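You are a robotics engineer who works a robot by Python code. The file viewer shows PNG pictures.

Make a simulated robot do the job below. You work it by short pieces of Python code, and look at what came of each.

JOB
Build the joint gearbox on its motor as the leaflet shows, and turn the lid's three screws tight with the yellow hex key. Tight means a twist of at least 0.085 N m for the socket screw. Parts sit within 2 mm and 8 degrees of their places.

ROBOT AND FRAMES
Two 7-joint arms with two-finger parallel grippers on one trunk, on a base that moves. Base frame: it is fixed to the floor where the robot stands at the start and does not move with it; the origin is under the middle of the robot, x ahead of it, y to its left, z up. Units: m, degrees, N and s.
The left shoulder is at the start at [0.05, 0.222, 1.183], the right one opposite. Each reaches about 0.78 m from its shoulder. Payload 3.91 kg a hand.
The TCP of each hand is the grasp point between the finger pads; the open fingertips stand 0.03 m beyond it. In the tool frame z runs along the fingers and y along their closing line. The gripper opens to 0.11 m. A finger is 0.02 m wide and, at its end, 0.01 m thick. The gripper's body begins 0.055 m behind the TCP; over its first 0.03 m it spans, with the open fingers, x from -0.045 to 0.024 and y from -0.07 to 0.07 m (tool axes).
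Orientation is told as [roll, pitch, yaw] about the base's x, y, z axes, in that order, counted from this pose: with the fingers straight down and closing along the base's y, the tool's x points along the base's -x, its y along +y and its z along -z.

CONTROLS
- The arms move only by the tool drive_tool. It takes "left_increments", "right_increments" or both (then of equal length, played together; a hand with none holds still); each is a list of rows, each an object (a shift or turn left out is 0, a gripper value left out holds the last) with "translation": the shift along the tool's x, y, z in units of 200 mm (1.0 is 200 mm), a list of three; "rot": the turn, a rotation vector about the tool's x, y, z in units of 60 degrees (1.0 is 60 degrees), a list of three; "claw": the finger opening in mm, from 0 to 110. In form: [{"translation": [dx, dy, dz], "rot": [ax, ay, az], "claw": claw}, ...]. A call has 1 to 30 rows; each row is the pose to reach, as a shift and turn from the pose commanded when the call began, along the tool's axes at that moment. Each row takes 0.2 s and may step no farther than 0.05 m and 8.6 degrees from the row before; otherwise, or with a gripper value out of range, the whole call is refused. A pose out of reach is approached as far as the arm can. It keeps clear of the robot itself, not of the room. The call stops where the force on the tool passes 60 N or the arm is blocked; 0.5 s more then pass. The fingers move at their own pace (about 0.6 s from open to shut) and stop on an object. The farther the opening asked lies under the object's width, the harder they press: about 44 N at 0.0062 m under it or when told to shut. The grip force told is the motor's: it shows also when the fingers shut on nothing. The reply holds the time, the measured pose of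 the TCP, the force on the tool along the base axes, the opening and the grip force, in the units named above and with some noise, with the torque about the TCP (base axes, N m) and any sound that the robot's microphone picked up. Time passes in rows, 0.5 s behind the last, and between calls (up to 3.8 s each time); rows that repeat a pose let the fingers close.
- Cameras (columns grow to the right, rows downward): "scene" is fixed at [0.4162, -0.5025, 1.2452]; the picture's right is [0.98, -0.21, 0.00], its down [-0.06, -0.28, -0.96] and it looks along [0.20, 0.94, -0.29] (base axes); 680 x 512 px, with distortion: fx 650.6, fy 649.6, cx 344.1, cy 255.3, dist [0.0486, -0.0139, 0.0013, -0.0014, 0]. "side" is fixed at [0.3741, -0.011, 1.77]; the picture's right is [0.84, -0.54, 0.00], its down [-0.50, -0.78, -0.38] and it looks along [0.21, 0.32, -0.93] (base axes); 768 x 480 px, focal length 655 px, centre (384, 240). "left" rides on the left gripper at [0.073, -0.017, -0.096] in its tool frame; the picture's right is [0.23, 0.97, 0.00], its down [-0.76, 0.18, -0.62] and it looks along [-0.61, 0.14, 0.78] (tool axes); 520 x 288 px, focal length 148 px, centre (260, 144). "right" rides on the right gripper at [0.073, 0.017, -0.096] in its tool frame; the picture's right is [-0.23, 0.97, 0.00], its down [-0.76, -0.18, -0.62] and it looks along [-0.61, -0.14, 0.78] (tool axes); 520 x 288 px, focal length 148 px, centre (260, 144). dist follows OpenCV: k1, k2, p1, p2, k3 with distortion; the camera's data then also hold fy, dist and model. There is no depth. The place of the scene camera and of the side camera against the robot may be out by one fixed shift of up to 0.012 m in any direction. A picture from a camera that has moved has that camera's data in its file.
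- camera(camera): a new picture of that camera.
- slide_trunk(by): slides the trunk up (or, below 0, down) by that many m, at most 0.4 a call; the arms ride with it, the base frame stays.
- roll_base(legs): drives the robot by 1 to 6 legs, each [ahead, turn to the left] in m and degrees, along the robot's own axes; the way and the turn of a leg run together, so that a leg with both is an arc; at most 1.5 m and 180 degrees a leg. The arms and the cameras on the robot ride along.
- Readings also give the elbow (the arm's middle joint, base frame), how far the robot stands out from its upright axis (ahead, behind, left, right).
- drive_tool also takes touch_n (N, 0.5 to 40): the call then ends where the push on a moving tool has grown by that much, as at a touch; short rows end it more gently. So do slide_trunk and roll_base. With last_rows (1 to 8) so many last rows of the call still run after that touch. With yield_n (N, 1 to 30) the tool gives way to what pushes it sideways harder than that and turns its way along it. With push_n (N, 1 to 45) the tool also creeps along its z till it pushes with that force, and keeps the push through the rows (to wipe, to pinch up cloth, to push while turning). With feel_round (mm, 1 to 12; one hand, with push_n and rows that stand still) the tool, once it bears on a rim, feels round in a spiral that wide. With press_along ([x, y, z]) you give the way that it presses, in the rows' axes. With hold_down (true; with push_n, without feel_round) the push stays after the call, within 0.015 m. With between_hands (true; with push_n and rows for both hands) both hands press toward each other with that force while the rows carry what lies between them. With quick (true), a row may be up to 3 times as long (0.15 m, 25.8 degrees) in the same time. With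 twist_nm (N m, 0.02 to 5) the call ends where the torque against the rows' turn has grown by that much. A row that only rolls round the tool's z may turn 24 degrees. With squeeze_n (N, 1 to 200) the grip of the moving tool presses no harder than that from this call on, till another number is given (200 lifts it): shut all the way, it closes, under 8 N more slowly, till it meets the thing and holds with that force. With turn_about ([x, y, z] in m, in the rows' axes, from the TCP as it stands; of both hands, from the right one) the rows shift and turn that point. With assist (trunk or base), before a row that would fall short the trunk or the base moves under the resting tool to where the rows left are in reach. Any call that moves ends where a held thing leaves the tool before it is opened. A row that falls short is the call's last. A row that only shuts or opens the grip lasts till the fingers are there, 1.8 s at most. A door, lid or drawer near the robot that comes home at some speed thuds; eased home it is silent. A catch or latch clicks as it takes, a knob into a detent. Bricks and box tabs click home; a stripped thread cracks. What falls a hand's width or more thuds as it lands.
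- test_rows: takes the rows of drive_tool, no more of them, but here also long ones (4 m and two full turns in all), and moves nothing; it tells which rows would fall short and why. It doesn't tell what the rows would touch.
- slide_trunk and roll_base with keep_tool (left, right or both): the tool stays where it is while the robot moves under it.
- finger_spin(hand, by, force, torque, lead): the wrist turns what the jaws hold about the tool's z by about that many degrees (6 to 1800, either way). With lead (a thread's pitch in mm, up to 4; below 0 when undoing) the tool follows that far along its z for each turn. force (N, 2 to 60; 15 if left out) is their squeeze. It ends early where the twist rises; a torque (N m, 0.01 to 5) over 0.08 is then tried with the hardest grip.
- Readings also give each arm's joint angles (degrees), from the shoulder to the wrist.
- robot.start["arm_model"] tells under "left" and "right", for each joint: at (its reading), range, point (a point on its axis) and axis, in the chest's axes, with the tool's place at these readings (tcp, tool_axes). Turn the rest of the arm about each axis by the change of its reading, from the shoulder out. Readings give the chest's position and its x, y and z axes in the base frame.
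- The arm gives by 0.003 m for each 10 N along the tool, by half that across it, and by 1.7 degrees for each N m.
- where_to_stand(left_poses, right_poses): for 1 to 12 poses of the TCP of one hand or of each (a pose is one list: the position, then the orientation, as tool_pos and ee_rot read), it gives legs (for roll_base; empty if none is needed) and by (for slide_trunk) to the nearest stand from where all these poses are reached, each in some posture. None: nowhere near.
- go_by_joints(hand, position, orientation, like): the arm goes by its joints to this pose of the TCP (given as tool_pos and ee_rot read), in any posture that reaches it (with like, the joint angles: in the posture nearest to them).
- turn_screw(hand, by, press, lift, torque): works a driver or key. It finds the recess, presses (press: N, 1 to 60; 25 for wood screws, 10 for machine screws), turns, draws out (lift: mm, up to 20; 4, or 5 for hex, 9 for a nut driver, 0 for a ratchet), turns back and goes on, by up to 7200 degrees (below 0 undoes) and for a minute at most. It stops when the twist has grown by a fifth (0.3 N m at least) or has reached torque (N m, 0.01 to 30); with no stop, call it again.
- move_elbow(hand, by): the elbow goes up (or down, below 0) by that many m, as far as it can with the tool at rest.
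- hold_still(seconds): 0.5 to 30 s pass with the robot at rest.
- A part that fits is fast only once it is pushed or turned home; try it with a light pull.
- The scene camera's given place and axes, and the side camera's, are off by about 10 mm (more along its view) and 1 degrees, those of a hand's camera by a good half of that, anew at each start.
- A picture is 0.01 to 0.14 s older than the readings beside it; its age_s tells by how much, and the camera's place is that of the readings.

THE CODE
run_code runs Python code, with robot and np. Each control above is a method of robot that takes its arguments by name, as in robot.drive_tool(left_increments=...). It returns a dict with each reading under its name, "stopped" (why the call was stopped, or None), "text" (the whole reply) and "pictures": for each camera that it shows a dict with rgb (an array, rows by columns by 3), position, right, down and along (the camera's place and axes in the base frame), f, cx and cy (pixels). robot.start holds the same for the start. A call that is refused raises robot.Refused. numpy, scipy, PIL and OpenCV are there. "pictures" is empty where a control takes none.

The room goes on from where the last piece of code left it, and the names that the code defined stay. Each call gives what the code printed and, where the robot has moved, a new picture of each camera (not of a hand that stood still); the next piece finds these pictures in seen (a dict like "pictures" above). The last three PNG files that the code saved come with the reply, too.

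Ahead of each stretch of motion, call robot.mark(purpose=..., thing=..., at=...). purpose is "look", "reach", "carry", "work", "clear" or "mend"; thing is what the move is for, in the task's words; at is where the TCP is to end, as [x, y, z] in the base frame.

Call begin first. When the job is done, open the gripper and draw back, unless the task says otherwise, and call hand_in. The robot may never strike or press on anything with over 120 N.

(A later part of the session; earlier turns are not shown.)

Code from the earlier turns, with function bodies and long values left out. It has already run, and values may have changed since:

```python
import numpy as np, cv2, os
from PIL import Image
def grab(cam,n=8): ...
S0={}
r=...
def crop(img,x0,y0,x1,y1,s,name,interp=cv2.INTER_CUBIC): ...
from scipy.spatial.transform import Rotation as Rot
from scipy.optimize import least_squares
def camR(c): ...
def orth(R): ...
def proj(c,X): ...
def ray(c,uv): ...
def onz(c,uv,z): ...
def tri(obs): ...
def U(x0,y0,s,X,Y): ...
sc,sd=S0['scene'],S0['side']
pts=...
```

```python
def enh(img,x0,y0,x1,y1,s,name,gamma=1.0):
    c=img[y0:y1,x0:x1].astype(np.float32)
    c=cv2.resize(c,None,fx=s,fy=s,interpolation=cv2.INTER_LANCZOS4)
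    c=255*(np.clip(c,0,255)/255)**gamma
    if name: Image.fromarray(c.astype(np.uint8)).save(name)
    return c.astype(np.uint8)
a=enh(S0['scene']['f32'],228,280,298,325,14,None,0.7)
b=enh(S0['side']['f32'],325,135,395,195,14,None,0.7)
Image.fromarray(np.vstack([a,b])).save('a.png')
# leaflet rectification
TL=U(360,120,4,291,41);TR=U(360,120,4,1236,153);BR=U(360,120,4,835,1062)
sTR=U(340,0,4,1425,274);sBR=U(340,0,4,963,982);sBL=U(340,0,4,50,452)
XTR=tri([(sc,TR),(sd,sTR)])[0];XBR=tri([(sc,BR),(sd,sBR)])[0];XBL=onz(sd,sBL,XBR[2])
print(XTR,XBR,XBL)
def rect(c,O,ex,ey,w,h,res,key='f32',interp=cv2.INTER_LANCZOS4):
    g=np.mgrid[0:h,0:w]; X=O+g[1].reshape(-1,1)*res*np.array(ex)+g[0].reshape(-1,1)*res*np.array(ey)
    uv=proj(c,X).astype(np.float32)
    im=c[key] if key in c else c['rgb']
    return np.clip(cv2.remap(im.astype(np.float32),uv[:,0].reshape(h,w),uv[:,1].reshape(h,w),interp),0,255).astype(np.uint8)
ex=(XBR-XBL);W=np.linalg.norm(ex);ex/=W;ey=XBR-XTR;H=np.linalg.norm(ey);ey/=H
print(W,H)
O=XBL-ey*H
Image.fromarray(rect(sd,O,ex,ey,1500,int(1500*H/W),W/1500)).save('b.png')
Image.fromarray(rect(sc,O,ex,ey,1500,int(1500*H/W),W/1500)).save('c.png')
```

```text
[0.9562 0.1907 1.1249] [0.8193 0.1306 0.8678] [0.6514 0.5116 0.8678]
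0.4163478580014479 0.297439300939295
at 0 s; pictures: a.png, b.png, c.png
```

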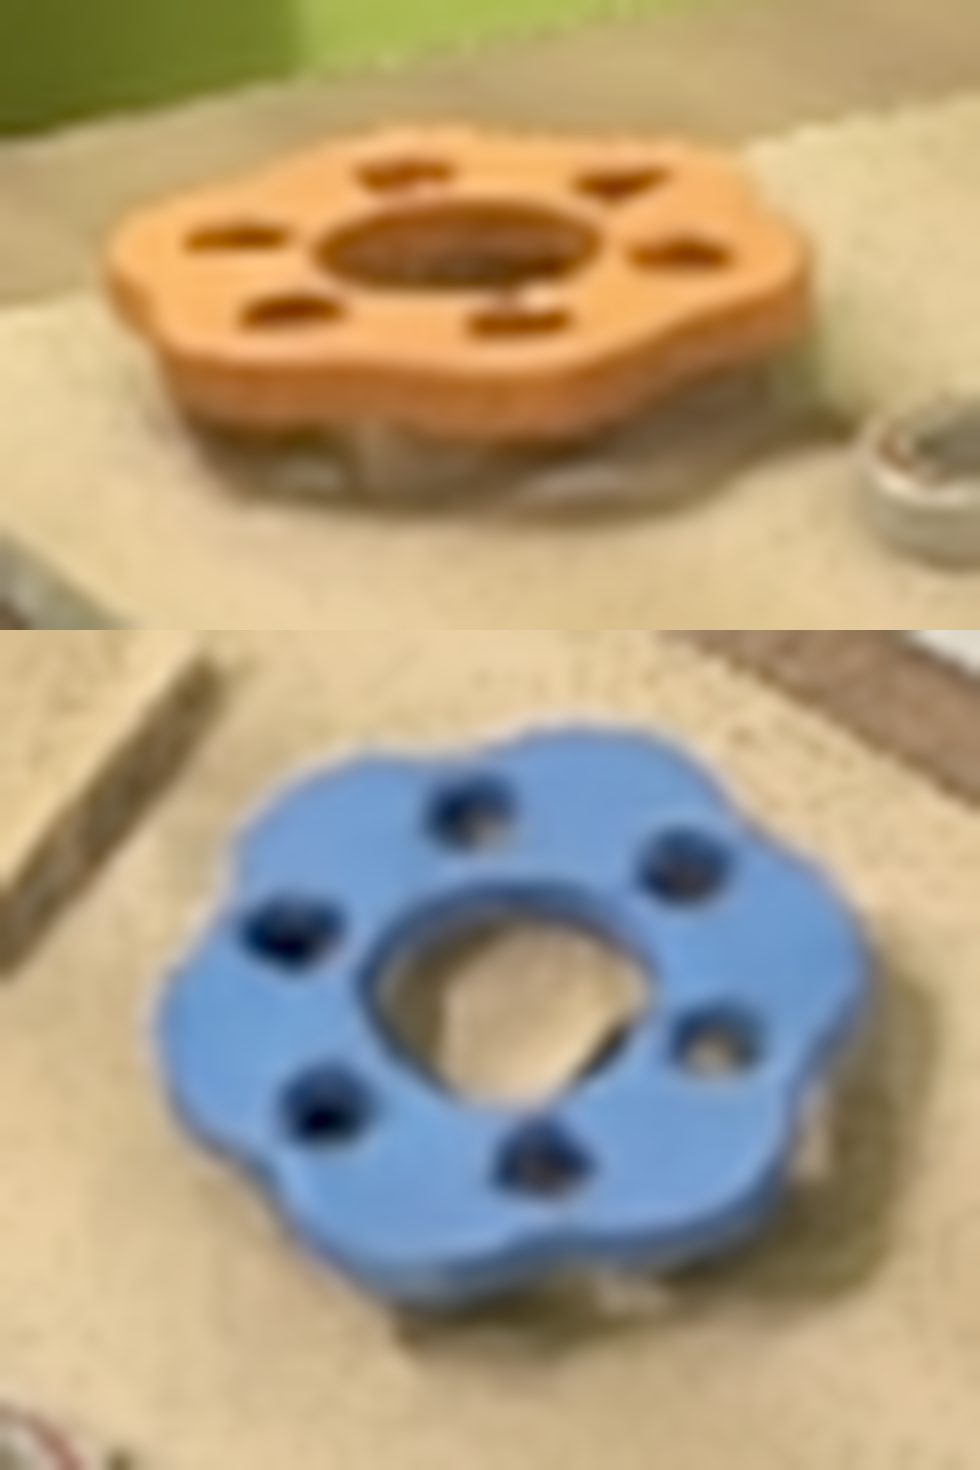

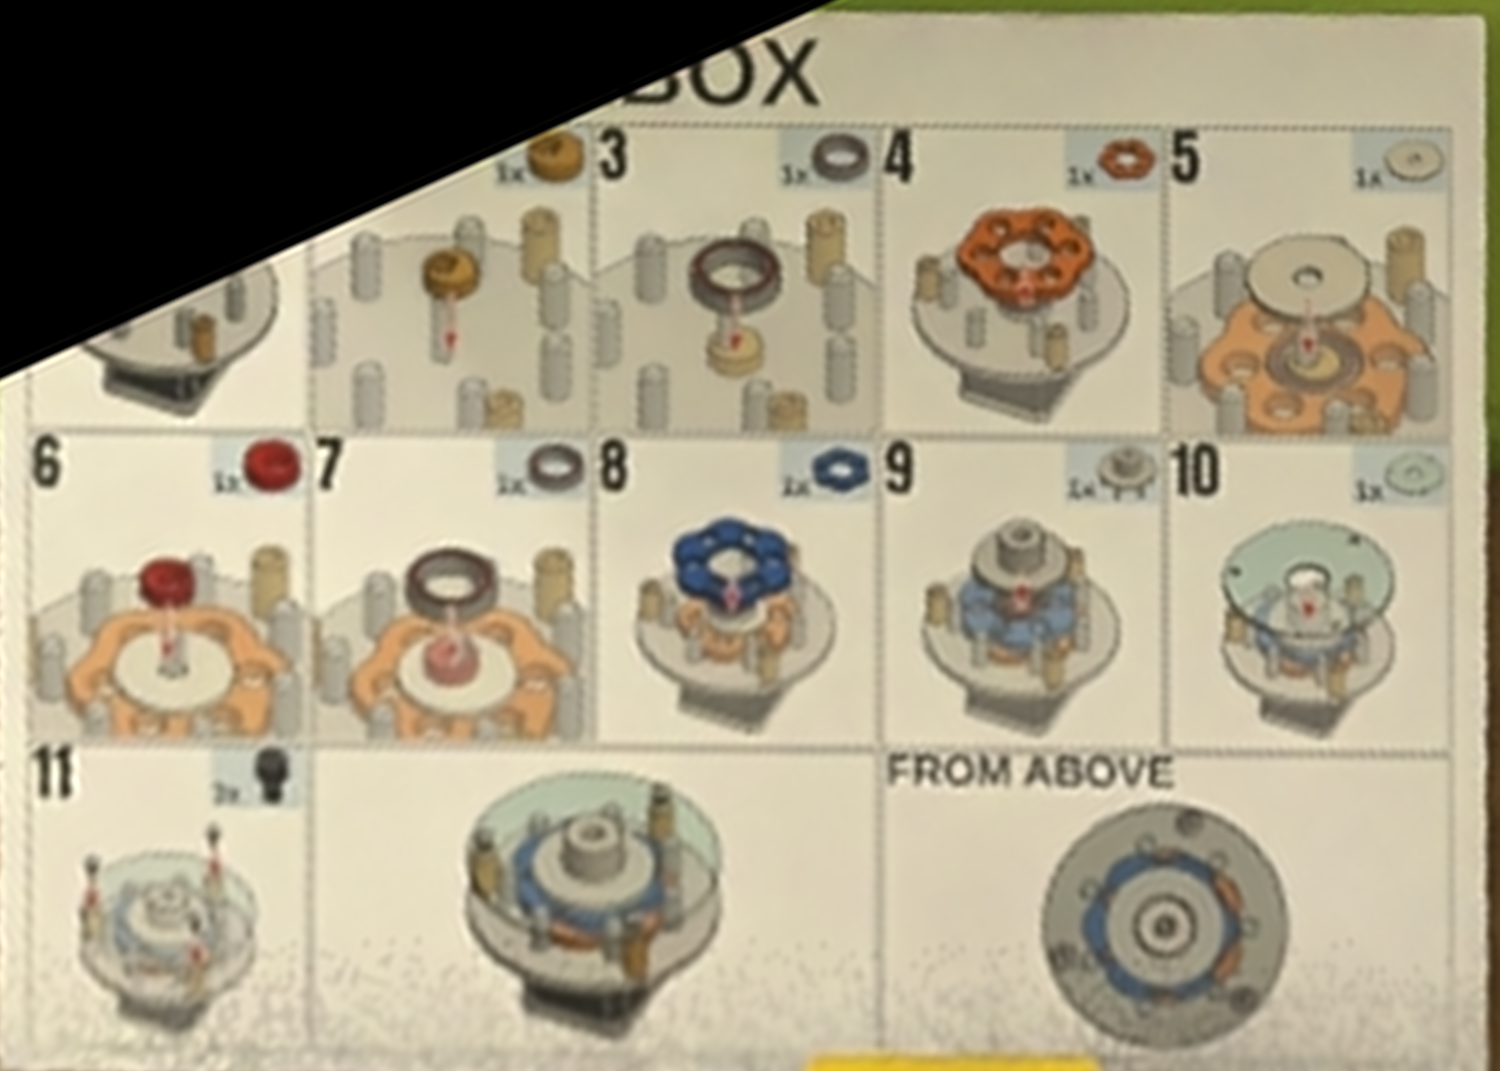

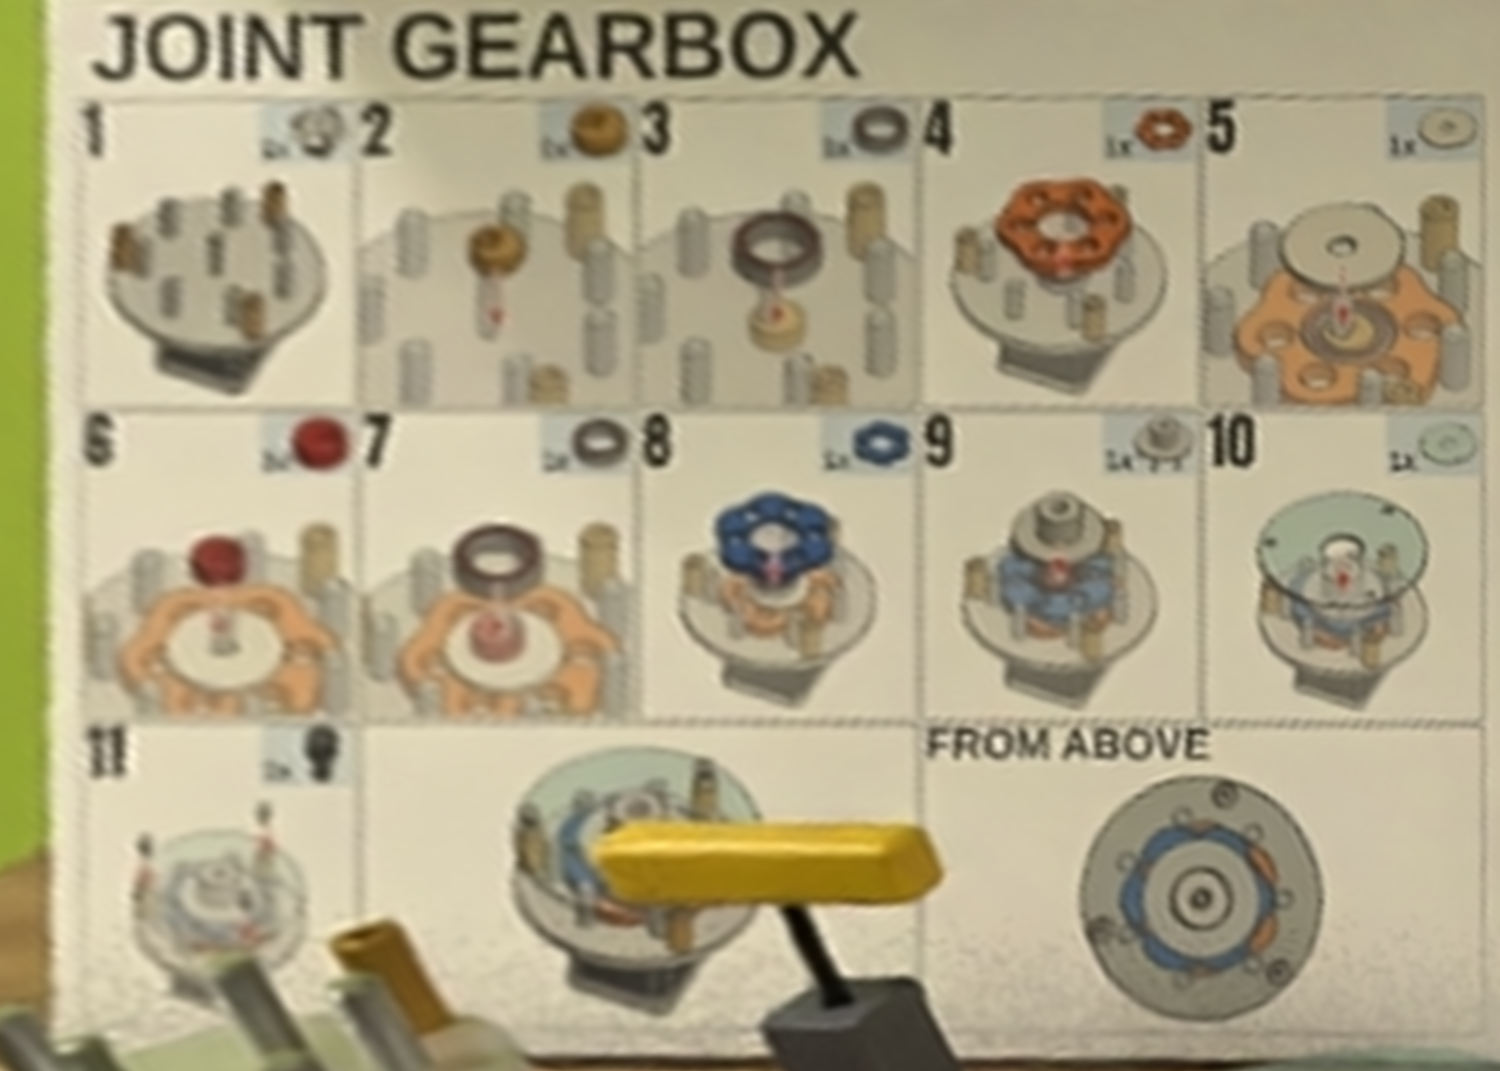

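```python
def adj(c,p):
    d=dict(c); R=orth(camR(c))@Rot.from_rotvec(p[3:6]).as_matrix().T
    d['position']=np.array(c['position'])+p[:3]; d['right'],d['down'],d['along']=R; return d
pts['postA']=(pts['postA'][0],U(355,180,10,200,382));pts['postB']=(pts['postB'][0],U(355,180,10,870,240));pts['postC']=(pts['postC'][0],U(355,180,10,683,857))
pts['shaft']=(pts['shaft'][0],U(355,180,10,588,478))
pts['washer']=(pts['washer'][0],U(270,100,8,648,1036))
pts['brg1']=(U(210,260,6,538,311),U(270,100,8,421,787))
pts['lTR']=(TR,sTR);pts['lBR']=(BR,sBR)
pts['boardFR']=(np.array([617.5,413.5]),U(220,90,3,1208,574))
names=list(pts)
def res(p):
    a=adj(sc,p[:6]);b=adj(sd,p[6:12]);X=dict(zip(names,p[12:].reshape(-1,3)));r=[]
    for k in names:
        w=1/1.0 if k.startswith('board') or k[0]=='l' and k!='lidc' else 1/0.3
        r+=list((proj(a,X[k])[0]-pts[k][0])*w)+list((proj(b,X[k])[0]-pts[k][1])*w)
    for g in (['boardNR','boardNL','boardFL','boardFR'],['postA','postB','postC'],['scr1','scr2','scr3'],['brg1','brg2']):
        z=np.array([X[k][2] for k in g]); r+=list((z-z.mean())/0.0002)
    r+=list(p[:3]/0.008)+list(p[3:6]/0.01)+list(p[6:9]/0.008)+list(p[9:12]/0.01)
    return np.array(r)
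p0=np.r_[np.zeros(12),np.concatenate([tri([(sc,pts[k][0]),(sd,pts[k][1])])[0] for k in names])]
o=least_squares(res,p0,loss='soft_l1',x_scale=0.01)
print(o.x[:12],o.cost)
sc1=adj(sc,o.x[:6]);sd1=adj(sd,o.x[6:12])
X1={}
for k in names:
    X1[k],e=tri([(sc1,pts[k][0]),(sd1,pts[k][1])]);print(k,X1[k],e)
C=(X1['postA']+X1['postB']+X1['postC'])/3
for k in ['postA','postB','postC']:
    d=X1[k]-C;print(k,np.hypot(*d[:2]),np.degrees(np.arctan2(d[1],d[0])))
d=X1['boardNR']-X1['boardNL'];print(np.degrees(np.arctan2(d[1],d[0])))
ga=np.radians(-67.3);GX=np.array([np.cos(ga),np.sin(ga),0]);GY=np.array([-np.sin(ga),np.cos(ga),0])
for k in names: print(k,np.round([(X1[k]-C)@GX*1e3,(X1[k]-C)@GY*1e3,X1[k][2]*1e3],1))
def topview(c,ctr,half,res,grid=0.01,gamma=1.0):
    n=int(2*half/res);im=rect(c,np.array(ctr)-GX*half+GY*half,GX,-GY,n,n,res)
    im=(255*(im/255.)**gamma).astype(np.uint8).copy()
    if grid:
        m=int(half/grid)
        for i in range(-m,m+1):
            for j in range(-m,m+1):
                cv2.circle(im,(int(round((half+i*grid)/res)),int(round((half+j*grid)/res))),2 if (i or j) else 4,(255,0,255),-1)
    return im
Image.fromarray(topview(sd1,C,0.07,0.000125)).save('a.png')
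Image.fromarray(topview(sd1,X1['lidc'],0.07,0.000125)).save('b.png')
Image.fromarray(topview(sd1,[C[0],C[1],0.872],0.33,0.0005,0.05)).save('c.png')
```

```text
[-0.0024  0.0034 -0.0032  0.0026  0.007   0.0039  0.0024 -0.0034  0.0032  0.0011  0.0037 -0.0021] 4.7399781264657825
washer [0.5403 0.3346 0.8764] [array([ 0., -0.]), array([-0.,  0.])]
hubtop [0.5956 0.1285 0.9166] [array([ 0.2, -0. ]), array([-0.1,  0.1])]
red [0.6691 0.1632 0.8819] [array([ 0.1, -0. ]), array([-0.1,  0. ])]
scr1 [0.6135 0.062  0.8938] [array([-0.2,  0. ]), array([ 0.2, -0.1])]
scr2 [0.6264 0.0309 0.8934] [array([-0.1,  0. ]), array([ 0.1, -0. ])]
scr3 [0.6394 0.     0.8936] [array([ 0.1, -0. ]), array([-0.1,  0. ])]
brg2 [0.6656 0.026  0.882 ] [array([ 0.1, -0. ]), array([-0.1,  0. ])]
lidc [0.723  0.0954 0.8931] [array([-0.1,  0. ]), array([ 0.1, -0. ])]
postA [0.5616 0.2986 0.9593] [array([-0.1,  0. ]), array([ 0.1, -0.1])]
postB [0.65   0.2663 0.9592] [array([-0.1,  0. ]), array([ 0.1, -0. ])]
postC [0.5777 0.206  0.9594] [array([-0.1,  0. ]), array([ 0.1, -0.1])]
shaft [0.5966 0.2573 0.9615] [array([ 0.2, -0.1]), array([-0.2,  0.1])]
boardNR [ 0.6179 -0.0326  0.8717] [array([-0.1,  0. ]), array([ 0.1, -0. ])]
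boardNL [0.4045 0.4727 0.873 ] [array([-0.3,  0. ]), array([ 0.2, -0.2])]
boardFL [0.6122 0.5588 0.8733] [array([-0.5,  0.1]), array([ 0.4, -0.2])]
brg1 [0.5303 0.3992 0.8817] [array([ 0.1, -0. ]), array([-0.1,  0.1])]
lTR [0.9521 0.1899 1.1234] [array([-0.3,  0.1]), array([ 0.3, -0.1])]
lBR [0.8132 0.1291 0.8688] [array([ 0.3, -0.1]), array([-0.2,  0.1])]
boardFR [0.8253 0.0521 0.8743] [array([ 0.5, -0.1]), array([-0.3,  0.1])]
postA 0.054315827948145864 129.92953214576823
postB 0.054369147421938706 9.882074713741778
postC 0.05430352177784673 -110.14292865243779
-67.10845578023888
washer [-93.2 -21.9 876.4]
hubtop [118.2 -50.3 916.6]
red [114.5  30.9 881.9]
scr1 [186.5 -59.5 893.8]
scr2 [220.1 -59.6 893.4]
scr3 [253.6 -59.5 893.6]
brg2 [239.8 -25.3 882. ]
lidc [197.9  54.4 893.1]
postA [-51.9 -16.1 959.3]
postB [ 12.1  53.  959.2]
postC [ 39.8 -36.9 959.4]
shaft [ -0.2   0.3 961.5]
boardNR [275.4 -92.  871.7]
boardNL [-273.   -93.8  873. ]
boardFL [-272.3  131.   873.3]
brg1 [-156.7   -6.1  881.7]
lTR [ 199.1  302.2 1123.4]
lBR [201.6 150.6 868.8]
boardFR [277.4 132.1 874.3]
at 0 s; pictures: a.png, b.png, c.png
```

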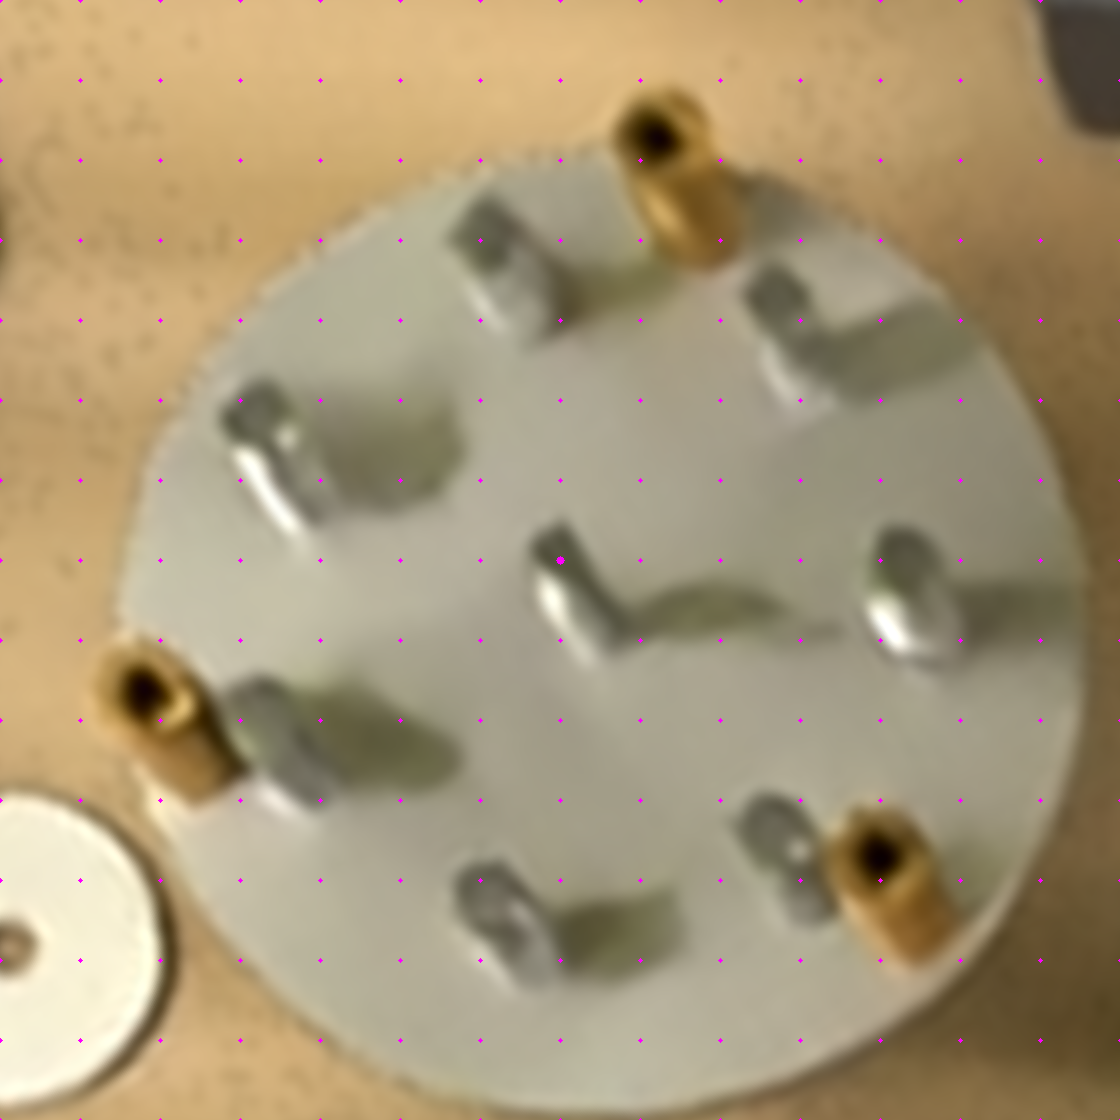

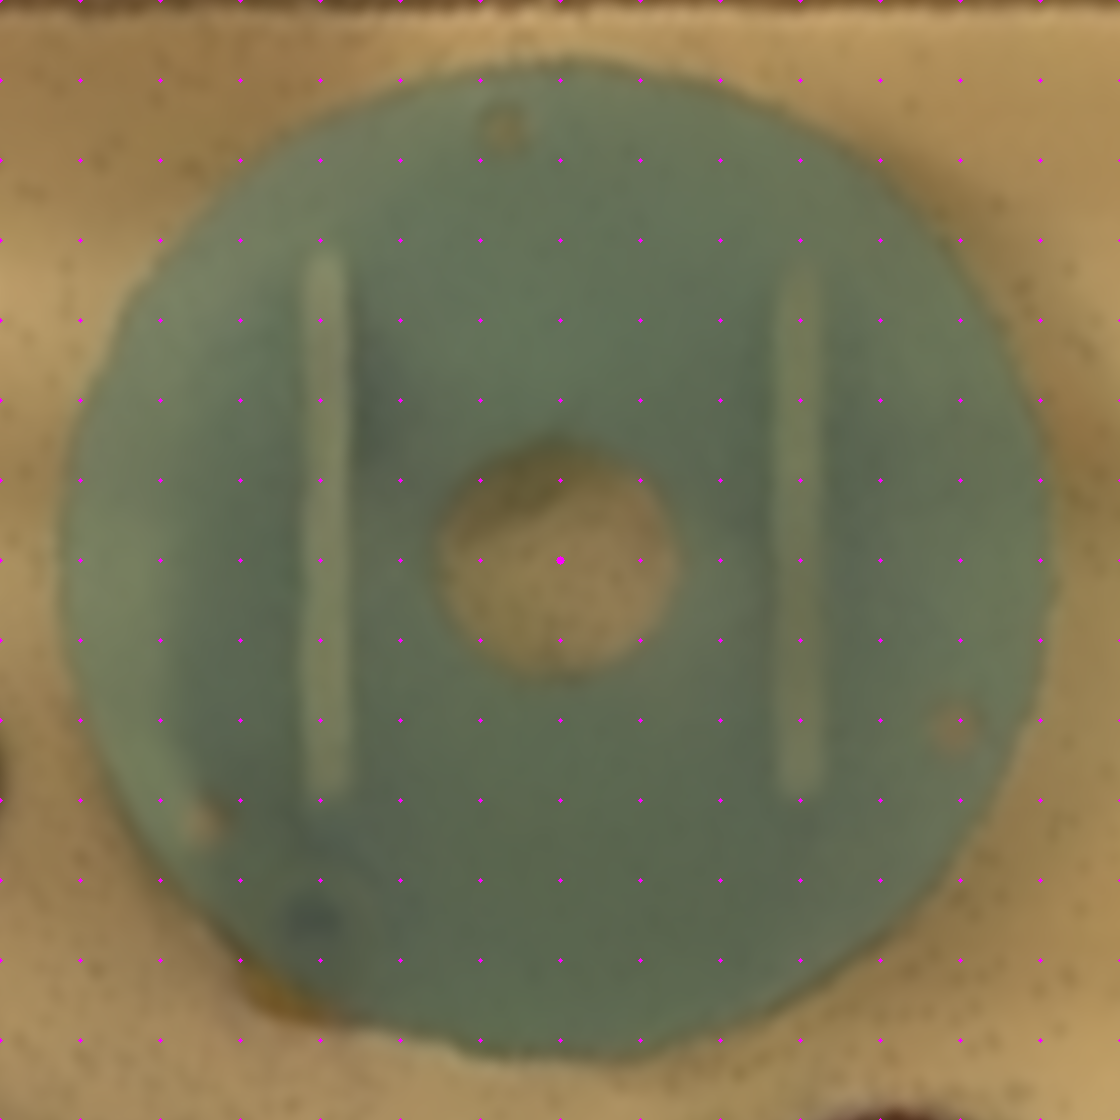

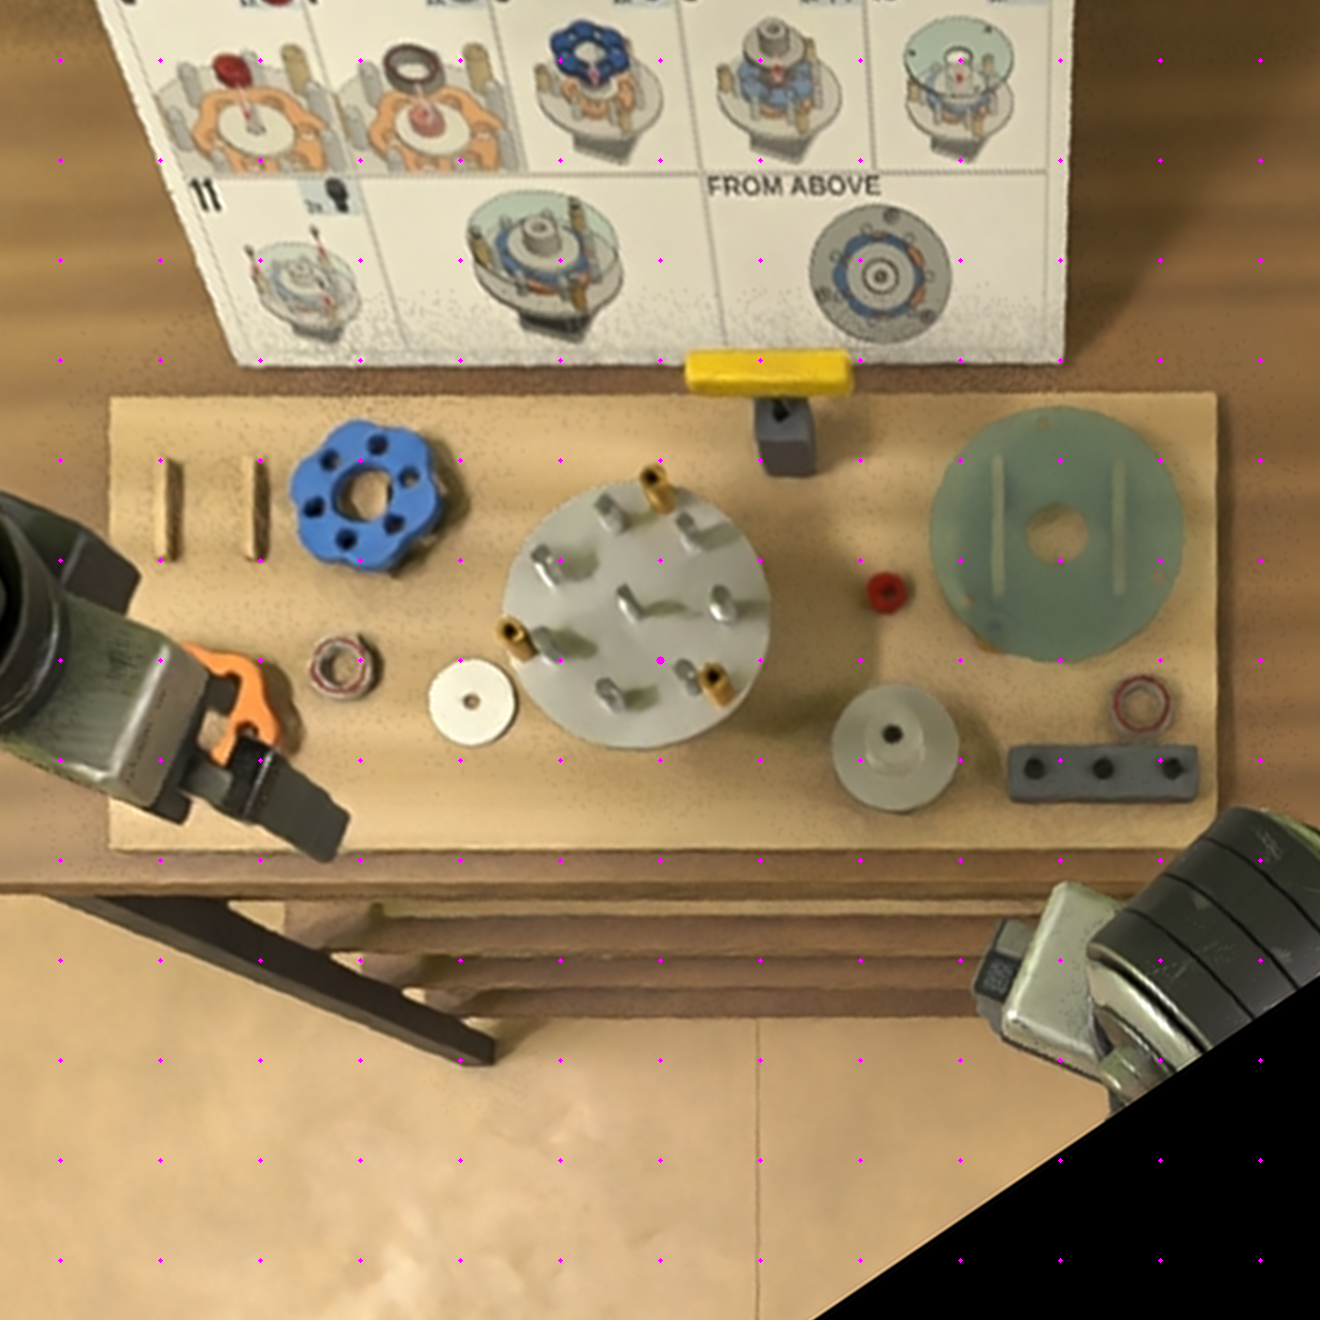

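```python
AM=robot.start['arm_model']['right']
def fk(q,am=AM):
    R=np.eye(3);t=np.zeros(3);pts_=[]
    for i in range(7):
        a=np.array(am['axis'][i]);p=np.array(am['point'][i])
        pts_.append(R@p+t)
        Ri=Rot.from_rotvec(a/np.linalg.norm(a)*np.radians(q[i]-am['at'][i])).as_matrix()
        t=t+R@(p-Ri@p);R=R@Ri
    return R@np.array(am['tcp'])+t,R@orth(np.array(am['tool_axes']).T),pts_
R0=np.diag([-1.,1,-1])
def toolR(rpy): return Rot.from_euler('xyz',rpy,degrees=True).as_matrix()@R0
def Gp(x,y,z): return np.array([C[0],C[1],0])+x*GX+y*GY+np.array([0,0,z])
print('cam hole',tri([(sc1,U(350,330,6,692,398)),(sd1,U(430,230,7,600,517))]))
poses=[]
for (x,y,z,yaw) in [(0,0,0.97,-67),(0,0,1.06,-67),(-0.22,-0.03,0.905,-67),(-0.14,0.075,0.91,-67),(0.254,-0.06,0.92,-67),(0.2,0.055,0.92,-67),(0.07,0.10,0.96,-67),(0.012,0.053,1.08,-67),(0.24,-0.025,0.9,-67)]:
    poses.append([*Gp(x,y,z).round(4).tolist(),0,0,yaw])
print(robot.where_to_stand(right_poses=poses)['text'])
lo,hi=np.array(AM['range']).T
def ik(p,R,q0,w=0.0005):
    def f(q):
        a,B,_=fk(q);return np.r_[a-p,0.2*Rot.from_matrix(B@R.T).as_rotvec(),w*np.radians(q-q0)]
    o=least_squares(f,np.clip(q0,lo+1,hi-1),bounds=(lo,hi));return o.x,np.linalg.norm(o.fun[:6])
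def evalstand(gx,gy,hd,zc=1.183):
    b=Gp(gx,gy,zc);Rb=Rot.from_euler('z',hd,degrees=True).as_matrix()
    print('stand',b,hd)
    for P_ in poses:
        p=Rb.T@(np.array(P_[:3])-b);R=Rb.T@toolR(P_[3:]);q,e=ik(p,R,np.array(AM['at']))
        el=Rb@fk(q)[2][3]+b
        print(np.round(q),round(e,4),'elbow G',np.round([(el-C)@GX,(el-C)@GY,el[2]],3))
evalstand(-0.15,-0.47,23)
evalstand(-0.08,-0.49,40)
```

```text
cam hole (array([0.6742, 0.1083, 0.8817]), [array([-0.4,  0.1]), array([ 0.3, -0.1])])
legs: [[0.0, 56.3], [0.2704, 0.0], [0.0, -26.3]]
by: 0.0
stand [0.1049 0.214  1.183 ] 23
[ 80.  37. -80.  95. -98.  94. -33.] 0.0 elbow G [ 0.232 -0.171  1.142]
[ 91.  36. -79.  94. -88. 101. -32.] 0.0 elbow G [ 0.229 -0.166  1.192]
[  73.   -0.  -85.   73. -107.   90.  -17.] 0.0 elbow G [ 0.05  -0.133  1.1  ]
[  78.    3.  -86.   52. -101.   86.  -41.] 0.0 elbow G [ 0.065 -0.126  1.125]
[ 77.  75. -89.  99. -95.  80. -66.] 0.0 elbow G [ 0.355 -0.325  1.163]
[ 77.  51. -83.  72. -97.  85. -68.] 0.0 elbow G [ 0.288 -0.218  1.14 ]
[ 82.  31. -82.  63. -98.  90. -58.] 0.0 elbow G [ 0.206 -0.154  1.15 ]
[ 94.  30. -79.  77. -90. 103. -43.] 0.0 elbow G [ 0.204 -0.152  1.204]
[ 74.  68. -87.  91. -96.  79. -66.] 0.0 elbow G [ 0.339 -0.29   1.149]
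stand [0.1135 0.1417 1.183 ] 40
[ 79.  50. -80. 103. -96.  93. -21.] 0.0 elbow G [ 0.263 -0.118  1.147]
[ 91.  49. -79. 102. -87. 101. -20.] 0.0 elbow G [ 0.259 -0.114  1.192]
[  73.   10.  -82.   74. -107.   90.  -10.] 0.0 elbow G [ 0.061 -0.095  1.099]
[  77.   17.  -83.   61. -102.   87.  -30.] 0.0 elbow G [ 0.099 -0.085  1.121]
[ 82.  95. -97. 114. -96.  76. -54.] 0.0 elbow G [ 0.405 -0.296  1.182]
[ 77.  71. -87.  89. -94.  81. -55.] 0.0 elbow G [ 0.348 -0.188  1.158]
[ 80.  50. -81.  78. -96.  90. -45.] 0.0 elbow G [ 0.261 -0.117  1.151]
[ 93.  46. -78.  88. -88. 104. -31.] 0.0 elbow G [ 0.242 -0.106  1.2  ]
[ 78.  87. -95. 106. -96.  73. -53.] 0.0 elbow G [ 0.39  -0.257  1.174]
at 0 s; pictures: scene, side
```

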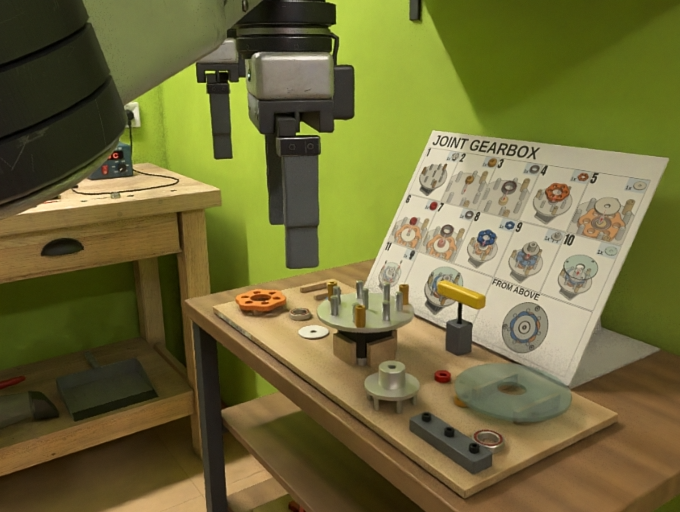

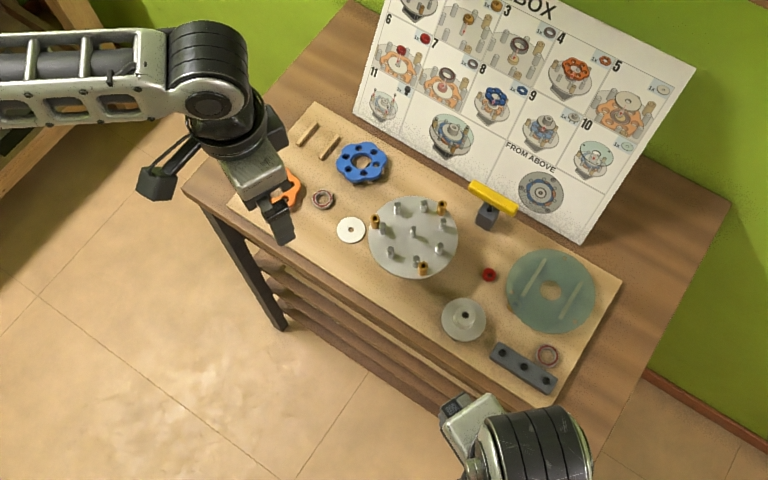

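```python
def sideview(c,ctr,hw,hh,res,grid=0.005,gamma=0.8,lab=True):
    ctr=np.array(ctr,float);d=ctr-c['position'];d[2]=0;d/=np.linalg.norm(d);ex=np.array([d[1],-d[0],0]);ez=np.array([0,0,1.])
    w=int(2*hw/res);h=int(2*hh/res)
    im=rect(c,ctr-ex*hw+ez*hh,ex,-ez,w,h,res);im=(255*(im/255.)**gamma).astype(np.uint8).copy()
    if grid:
        for j in range(int(np.ceil((ctr[2]-hh)/grid)),int((ctr[2]+hh)/grid)+1):
            v=int(round((ctr[2]+hh-j*grid)/res))
            for i in range(-int(hw/grid),int(hw/grid)+1):
                cv2.circle(im,(int(round((hw+i*grid)/res)),v),1 if i else 2,(255,0,255),-1)
            if lab: cv2.putText(im,'%d'%round(j*grid*1000),(2,v+4),0,0.4,(0,0,255),1)
    return im
def save(name,rows):
    if not isinstance(rows,list): rows=[[rows]]
    R_=[]
    for r in rows:
        h=max(i.shape[0] for i in r);R_.append(np.hstack([np.pad(i,((0,h-i.shape[0]),(0,4),(0,0))) for i in r]))
    w=max(i.shape[1] for i in R_);Image.fromarray(np.vstack([np.pad(i,((0,4),(0,w-i.shape[1]),(0,0))) for i in R_])).save(name)
save('a.png',sideview(sc1,[C[0],C[1],0.935],0.07,0.045,0.0001))
r_=0.0001
save('b.png',[[sideview(sc1,[*X1['brg1'][:2],0.877],0.02,0.014,r_),sideview(sc1,[*X1['brg2'][:2],0.877],0.02,0.014,r_),sideview(sc1,[*X1['red'][:2],0.877],0.016,0.014,r_)],
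 [sideview(sc1,[*X1['washer'][:2],0.877],0.028,0.014,r_),sideview(sc1,[*X1['scr2'][:2],0.888],0.012,0.014,r_),sideview(sc1,[0.6742,0.1083,0.877],0.016,0.014,r_)],
 [sideview(sc1,[*X1['hubtop'][:2],0.893],0.036,0.034,r_)]])
key=tri([(sc1,U(360,120,4,398,808)),(sd1,U(340,0,4,598,838))]);print(key)
K=key[0]
save('c.png',[[sideview(sc1,[K[0],K[1],0.92],0.045,0.055,r_)]])
```

```text
(array([0.7171, 0.2371, 0.9141]), [array([ 0.1, -0. ]), array([-0.1,  0. ])])
at 0 s; pictures: a.png, b.png, c.png
```

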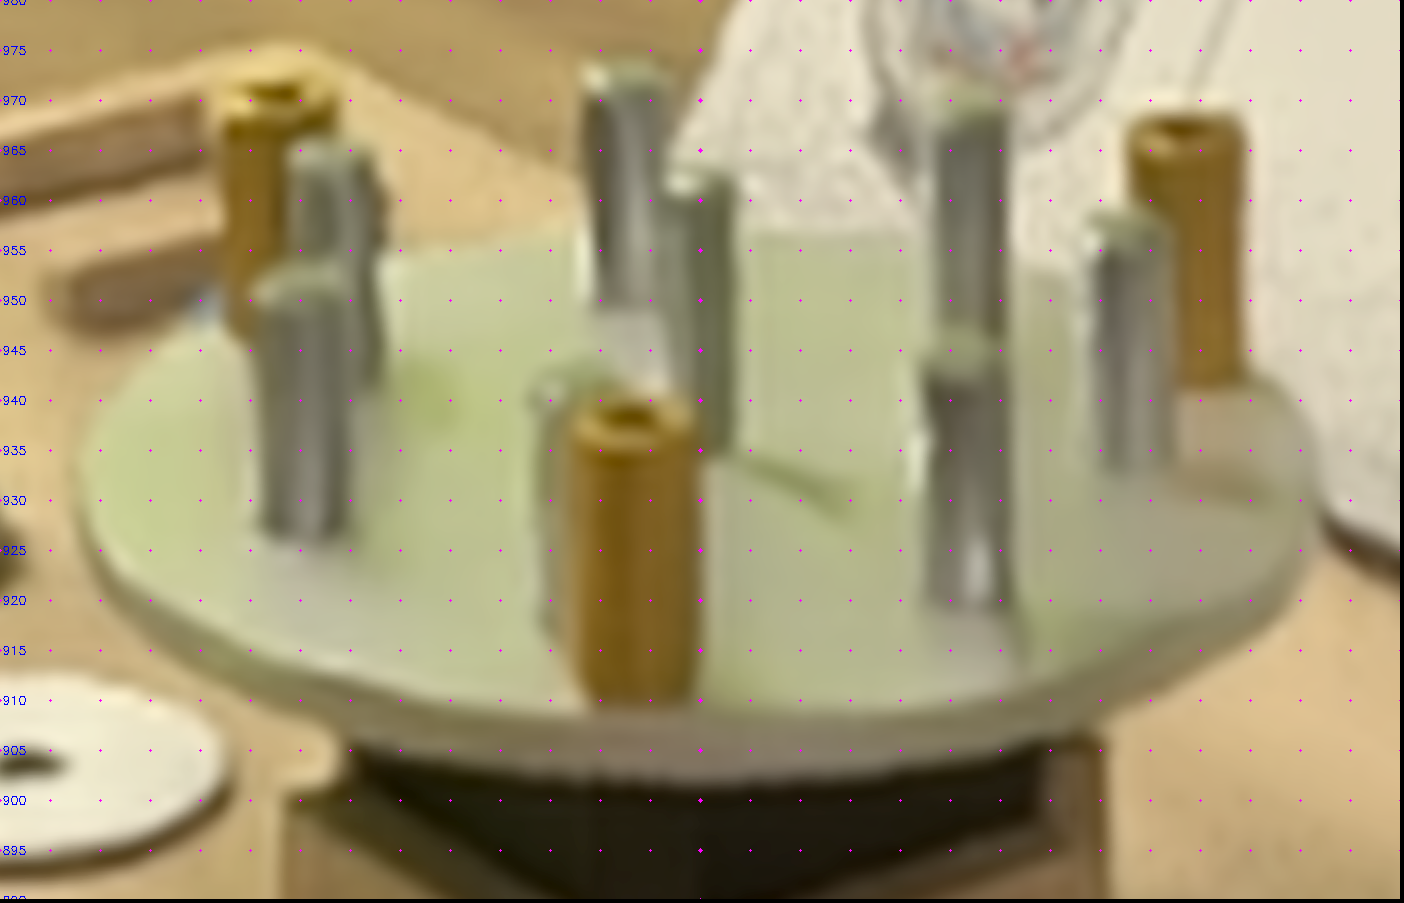

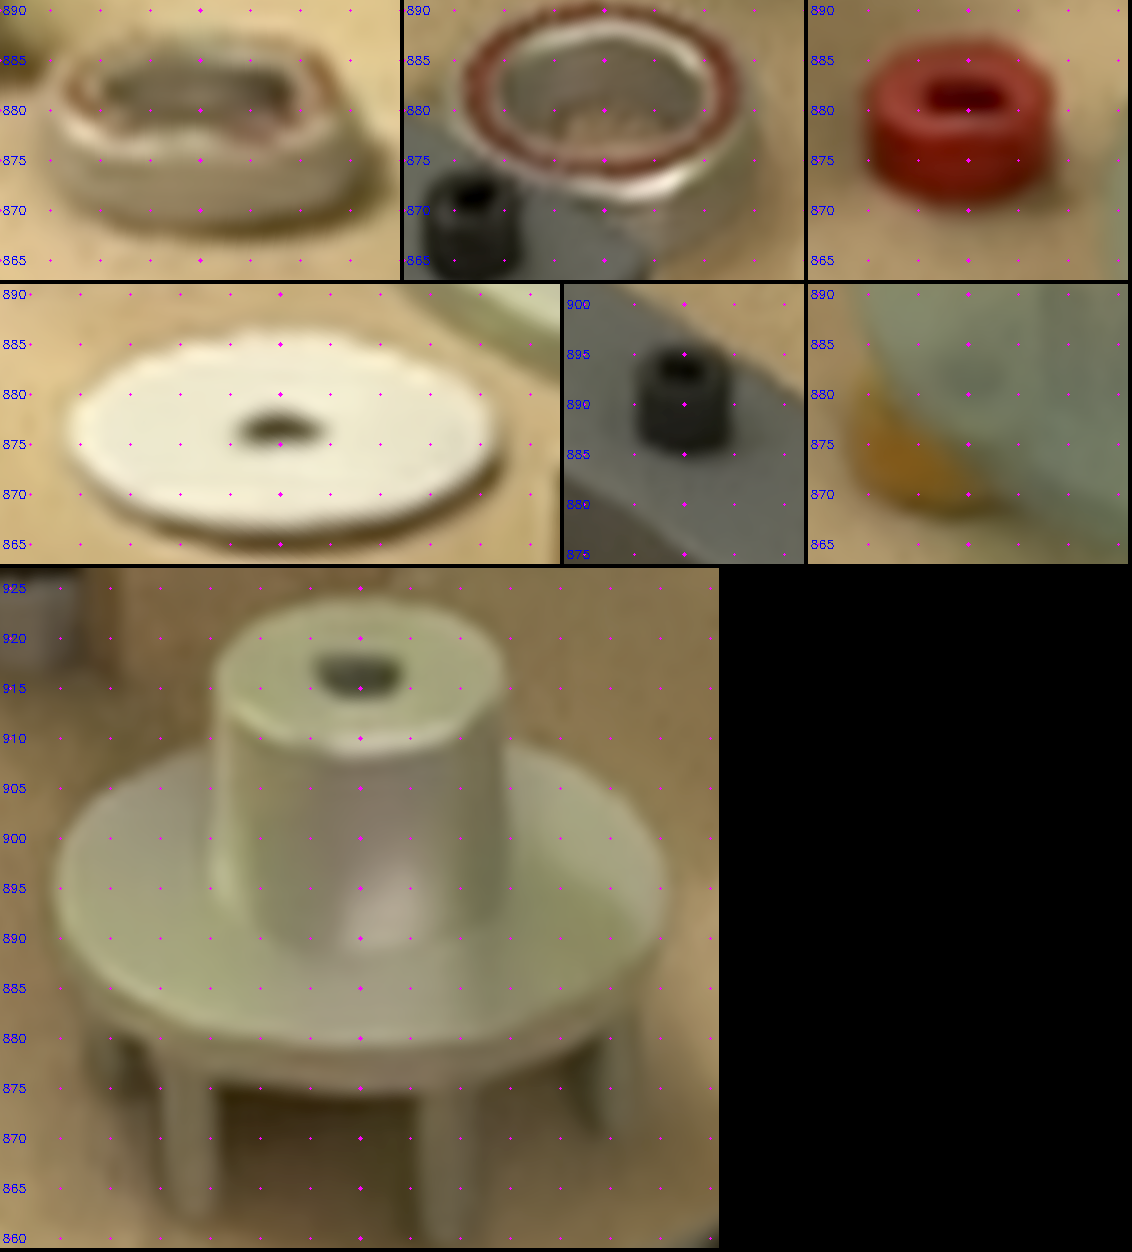

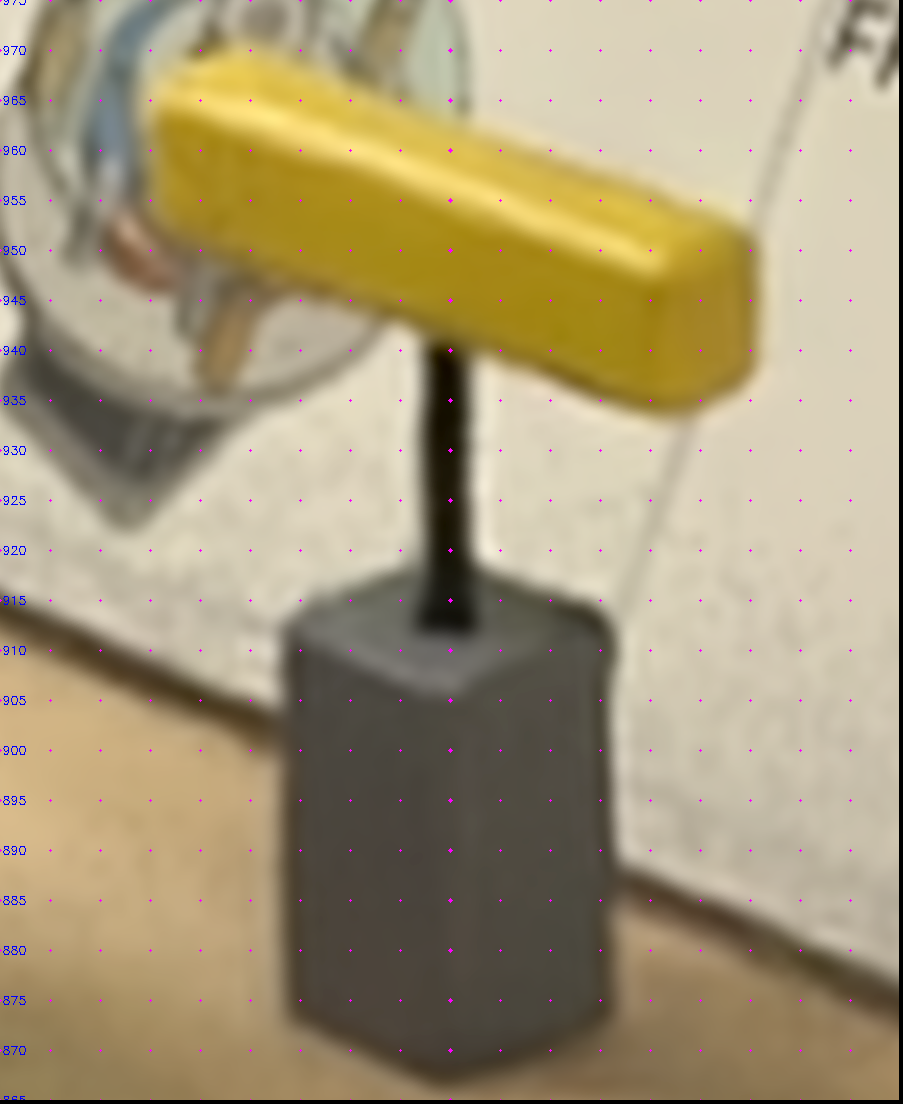

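```python
def toG(X): return np.array([(X-C)@GX,(X-C)@GY,X[2]])
oc=onz(sc1,U(228,280,14,460,246),0.889);print('orange',toG(oc))
print('orange hole tri',tri([(sc1,U(228,280,14,680,255)),(sd1,U(270,100,8,120,795))]))
bc=onz(sd1,U(325,135,14,510,997-630),0.889);print('blue',toG(bc))
r_=0.000125
save('a.png',[[topview(sd1,bc,0.045,r_,0.005),topview(sc1,oc,0.045,r_,0.005)],[topview(sd1,oc,0.045,r_,0.005),topview(sc1,X1['lidc'],0.07,0.0002,0.01)]])
r_=0.00008
save('b.png',[[topview(sd1,X1['red'],0.016,r_,0.005,0.6),topview(sc1,X1['red'],0.016,r_,0.005,0.6),topview(sd1,X1['shaft'],0.016,r_,0.005)],
[topview(sd1,[0.6742,0.1083,0.8817],0.016,r_,0.005),topview(sc1,[0.6742,0.1083,0.8817],0.016,r_,0.005),topview(sd1,X1['hubtop'],0.016,r_,0.005)],
[topview(sd1,X1['brg1'],0.02,0.0001,0.005),topview(sd1,X1['brg2'],0.02,0.0001,0.005),topview(sd1,X1['washer'],0.025,0.000125,0.005)]])
```

```text
orange [-0.2272 -0.0339  0.889 ]
orange hole tri (array([0.4895, 0.4208, 0.8975]), [array([-6.1,  0.9]), array([ 5.4, -3. ])])
blue [-0.1422  0.0759  0.889 ]
at 0 s; pictures: a.png, b.png
```

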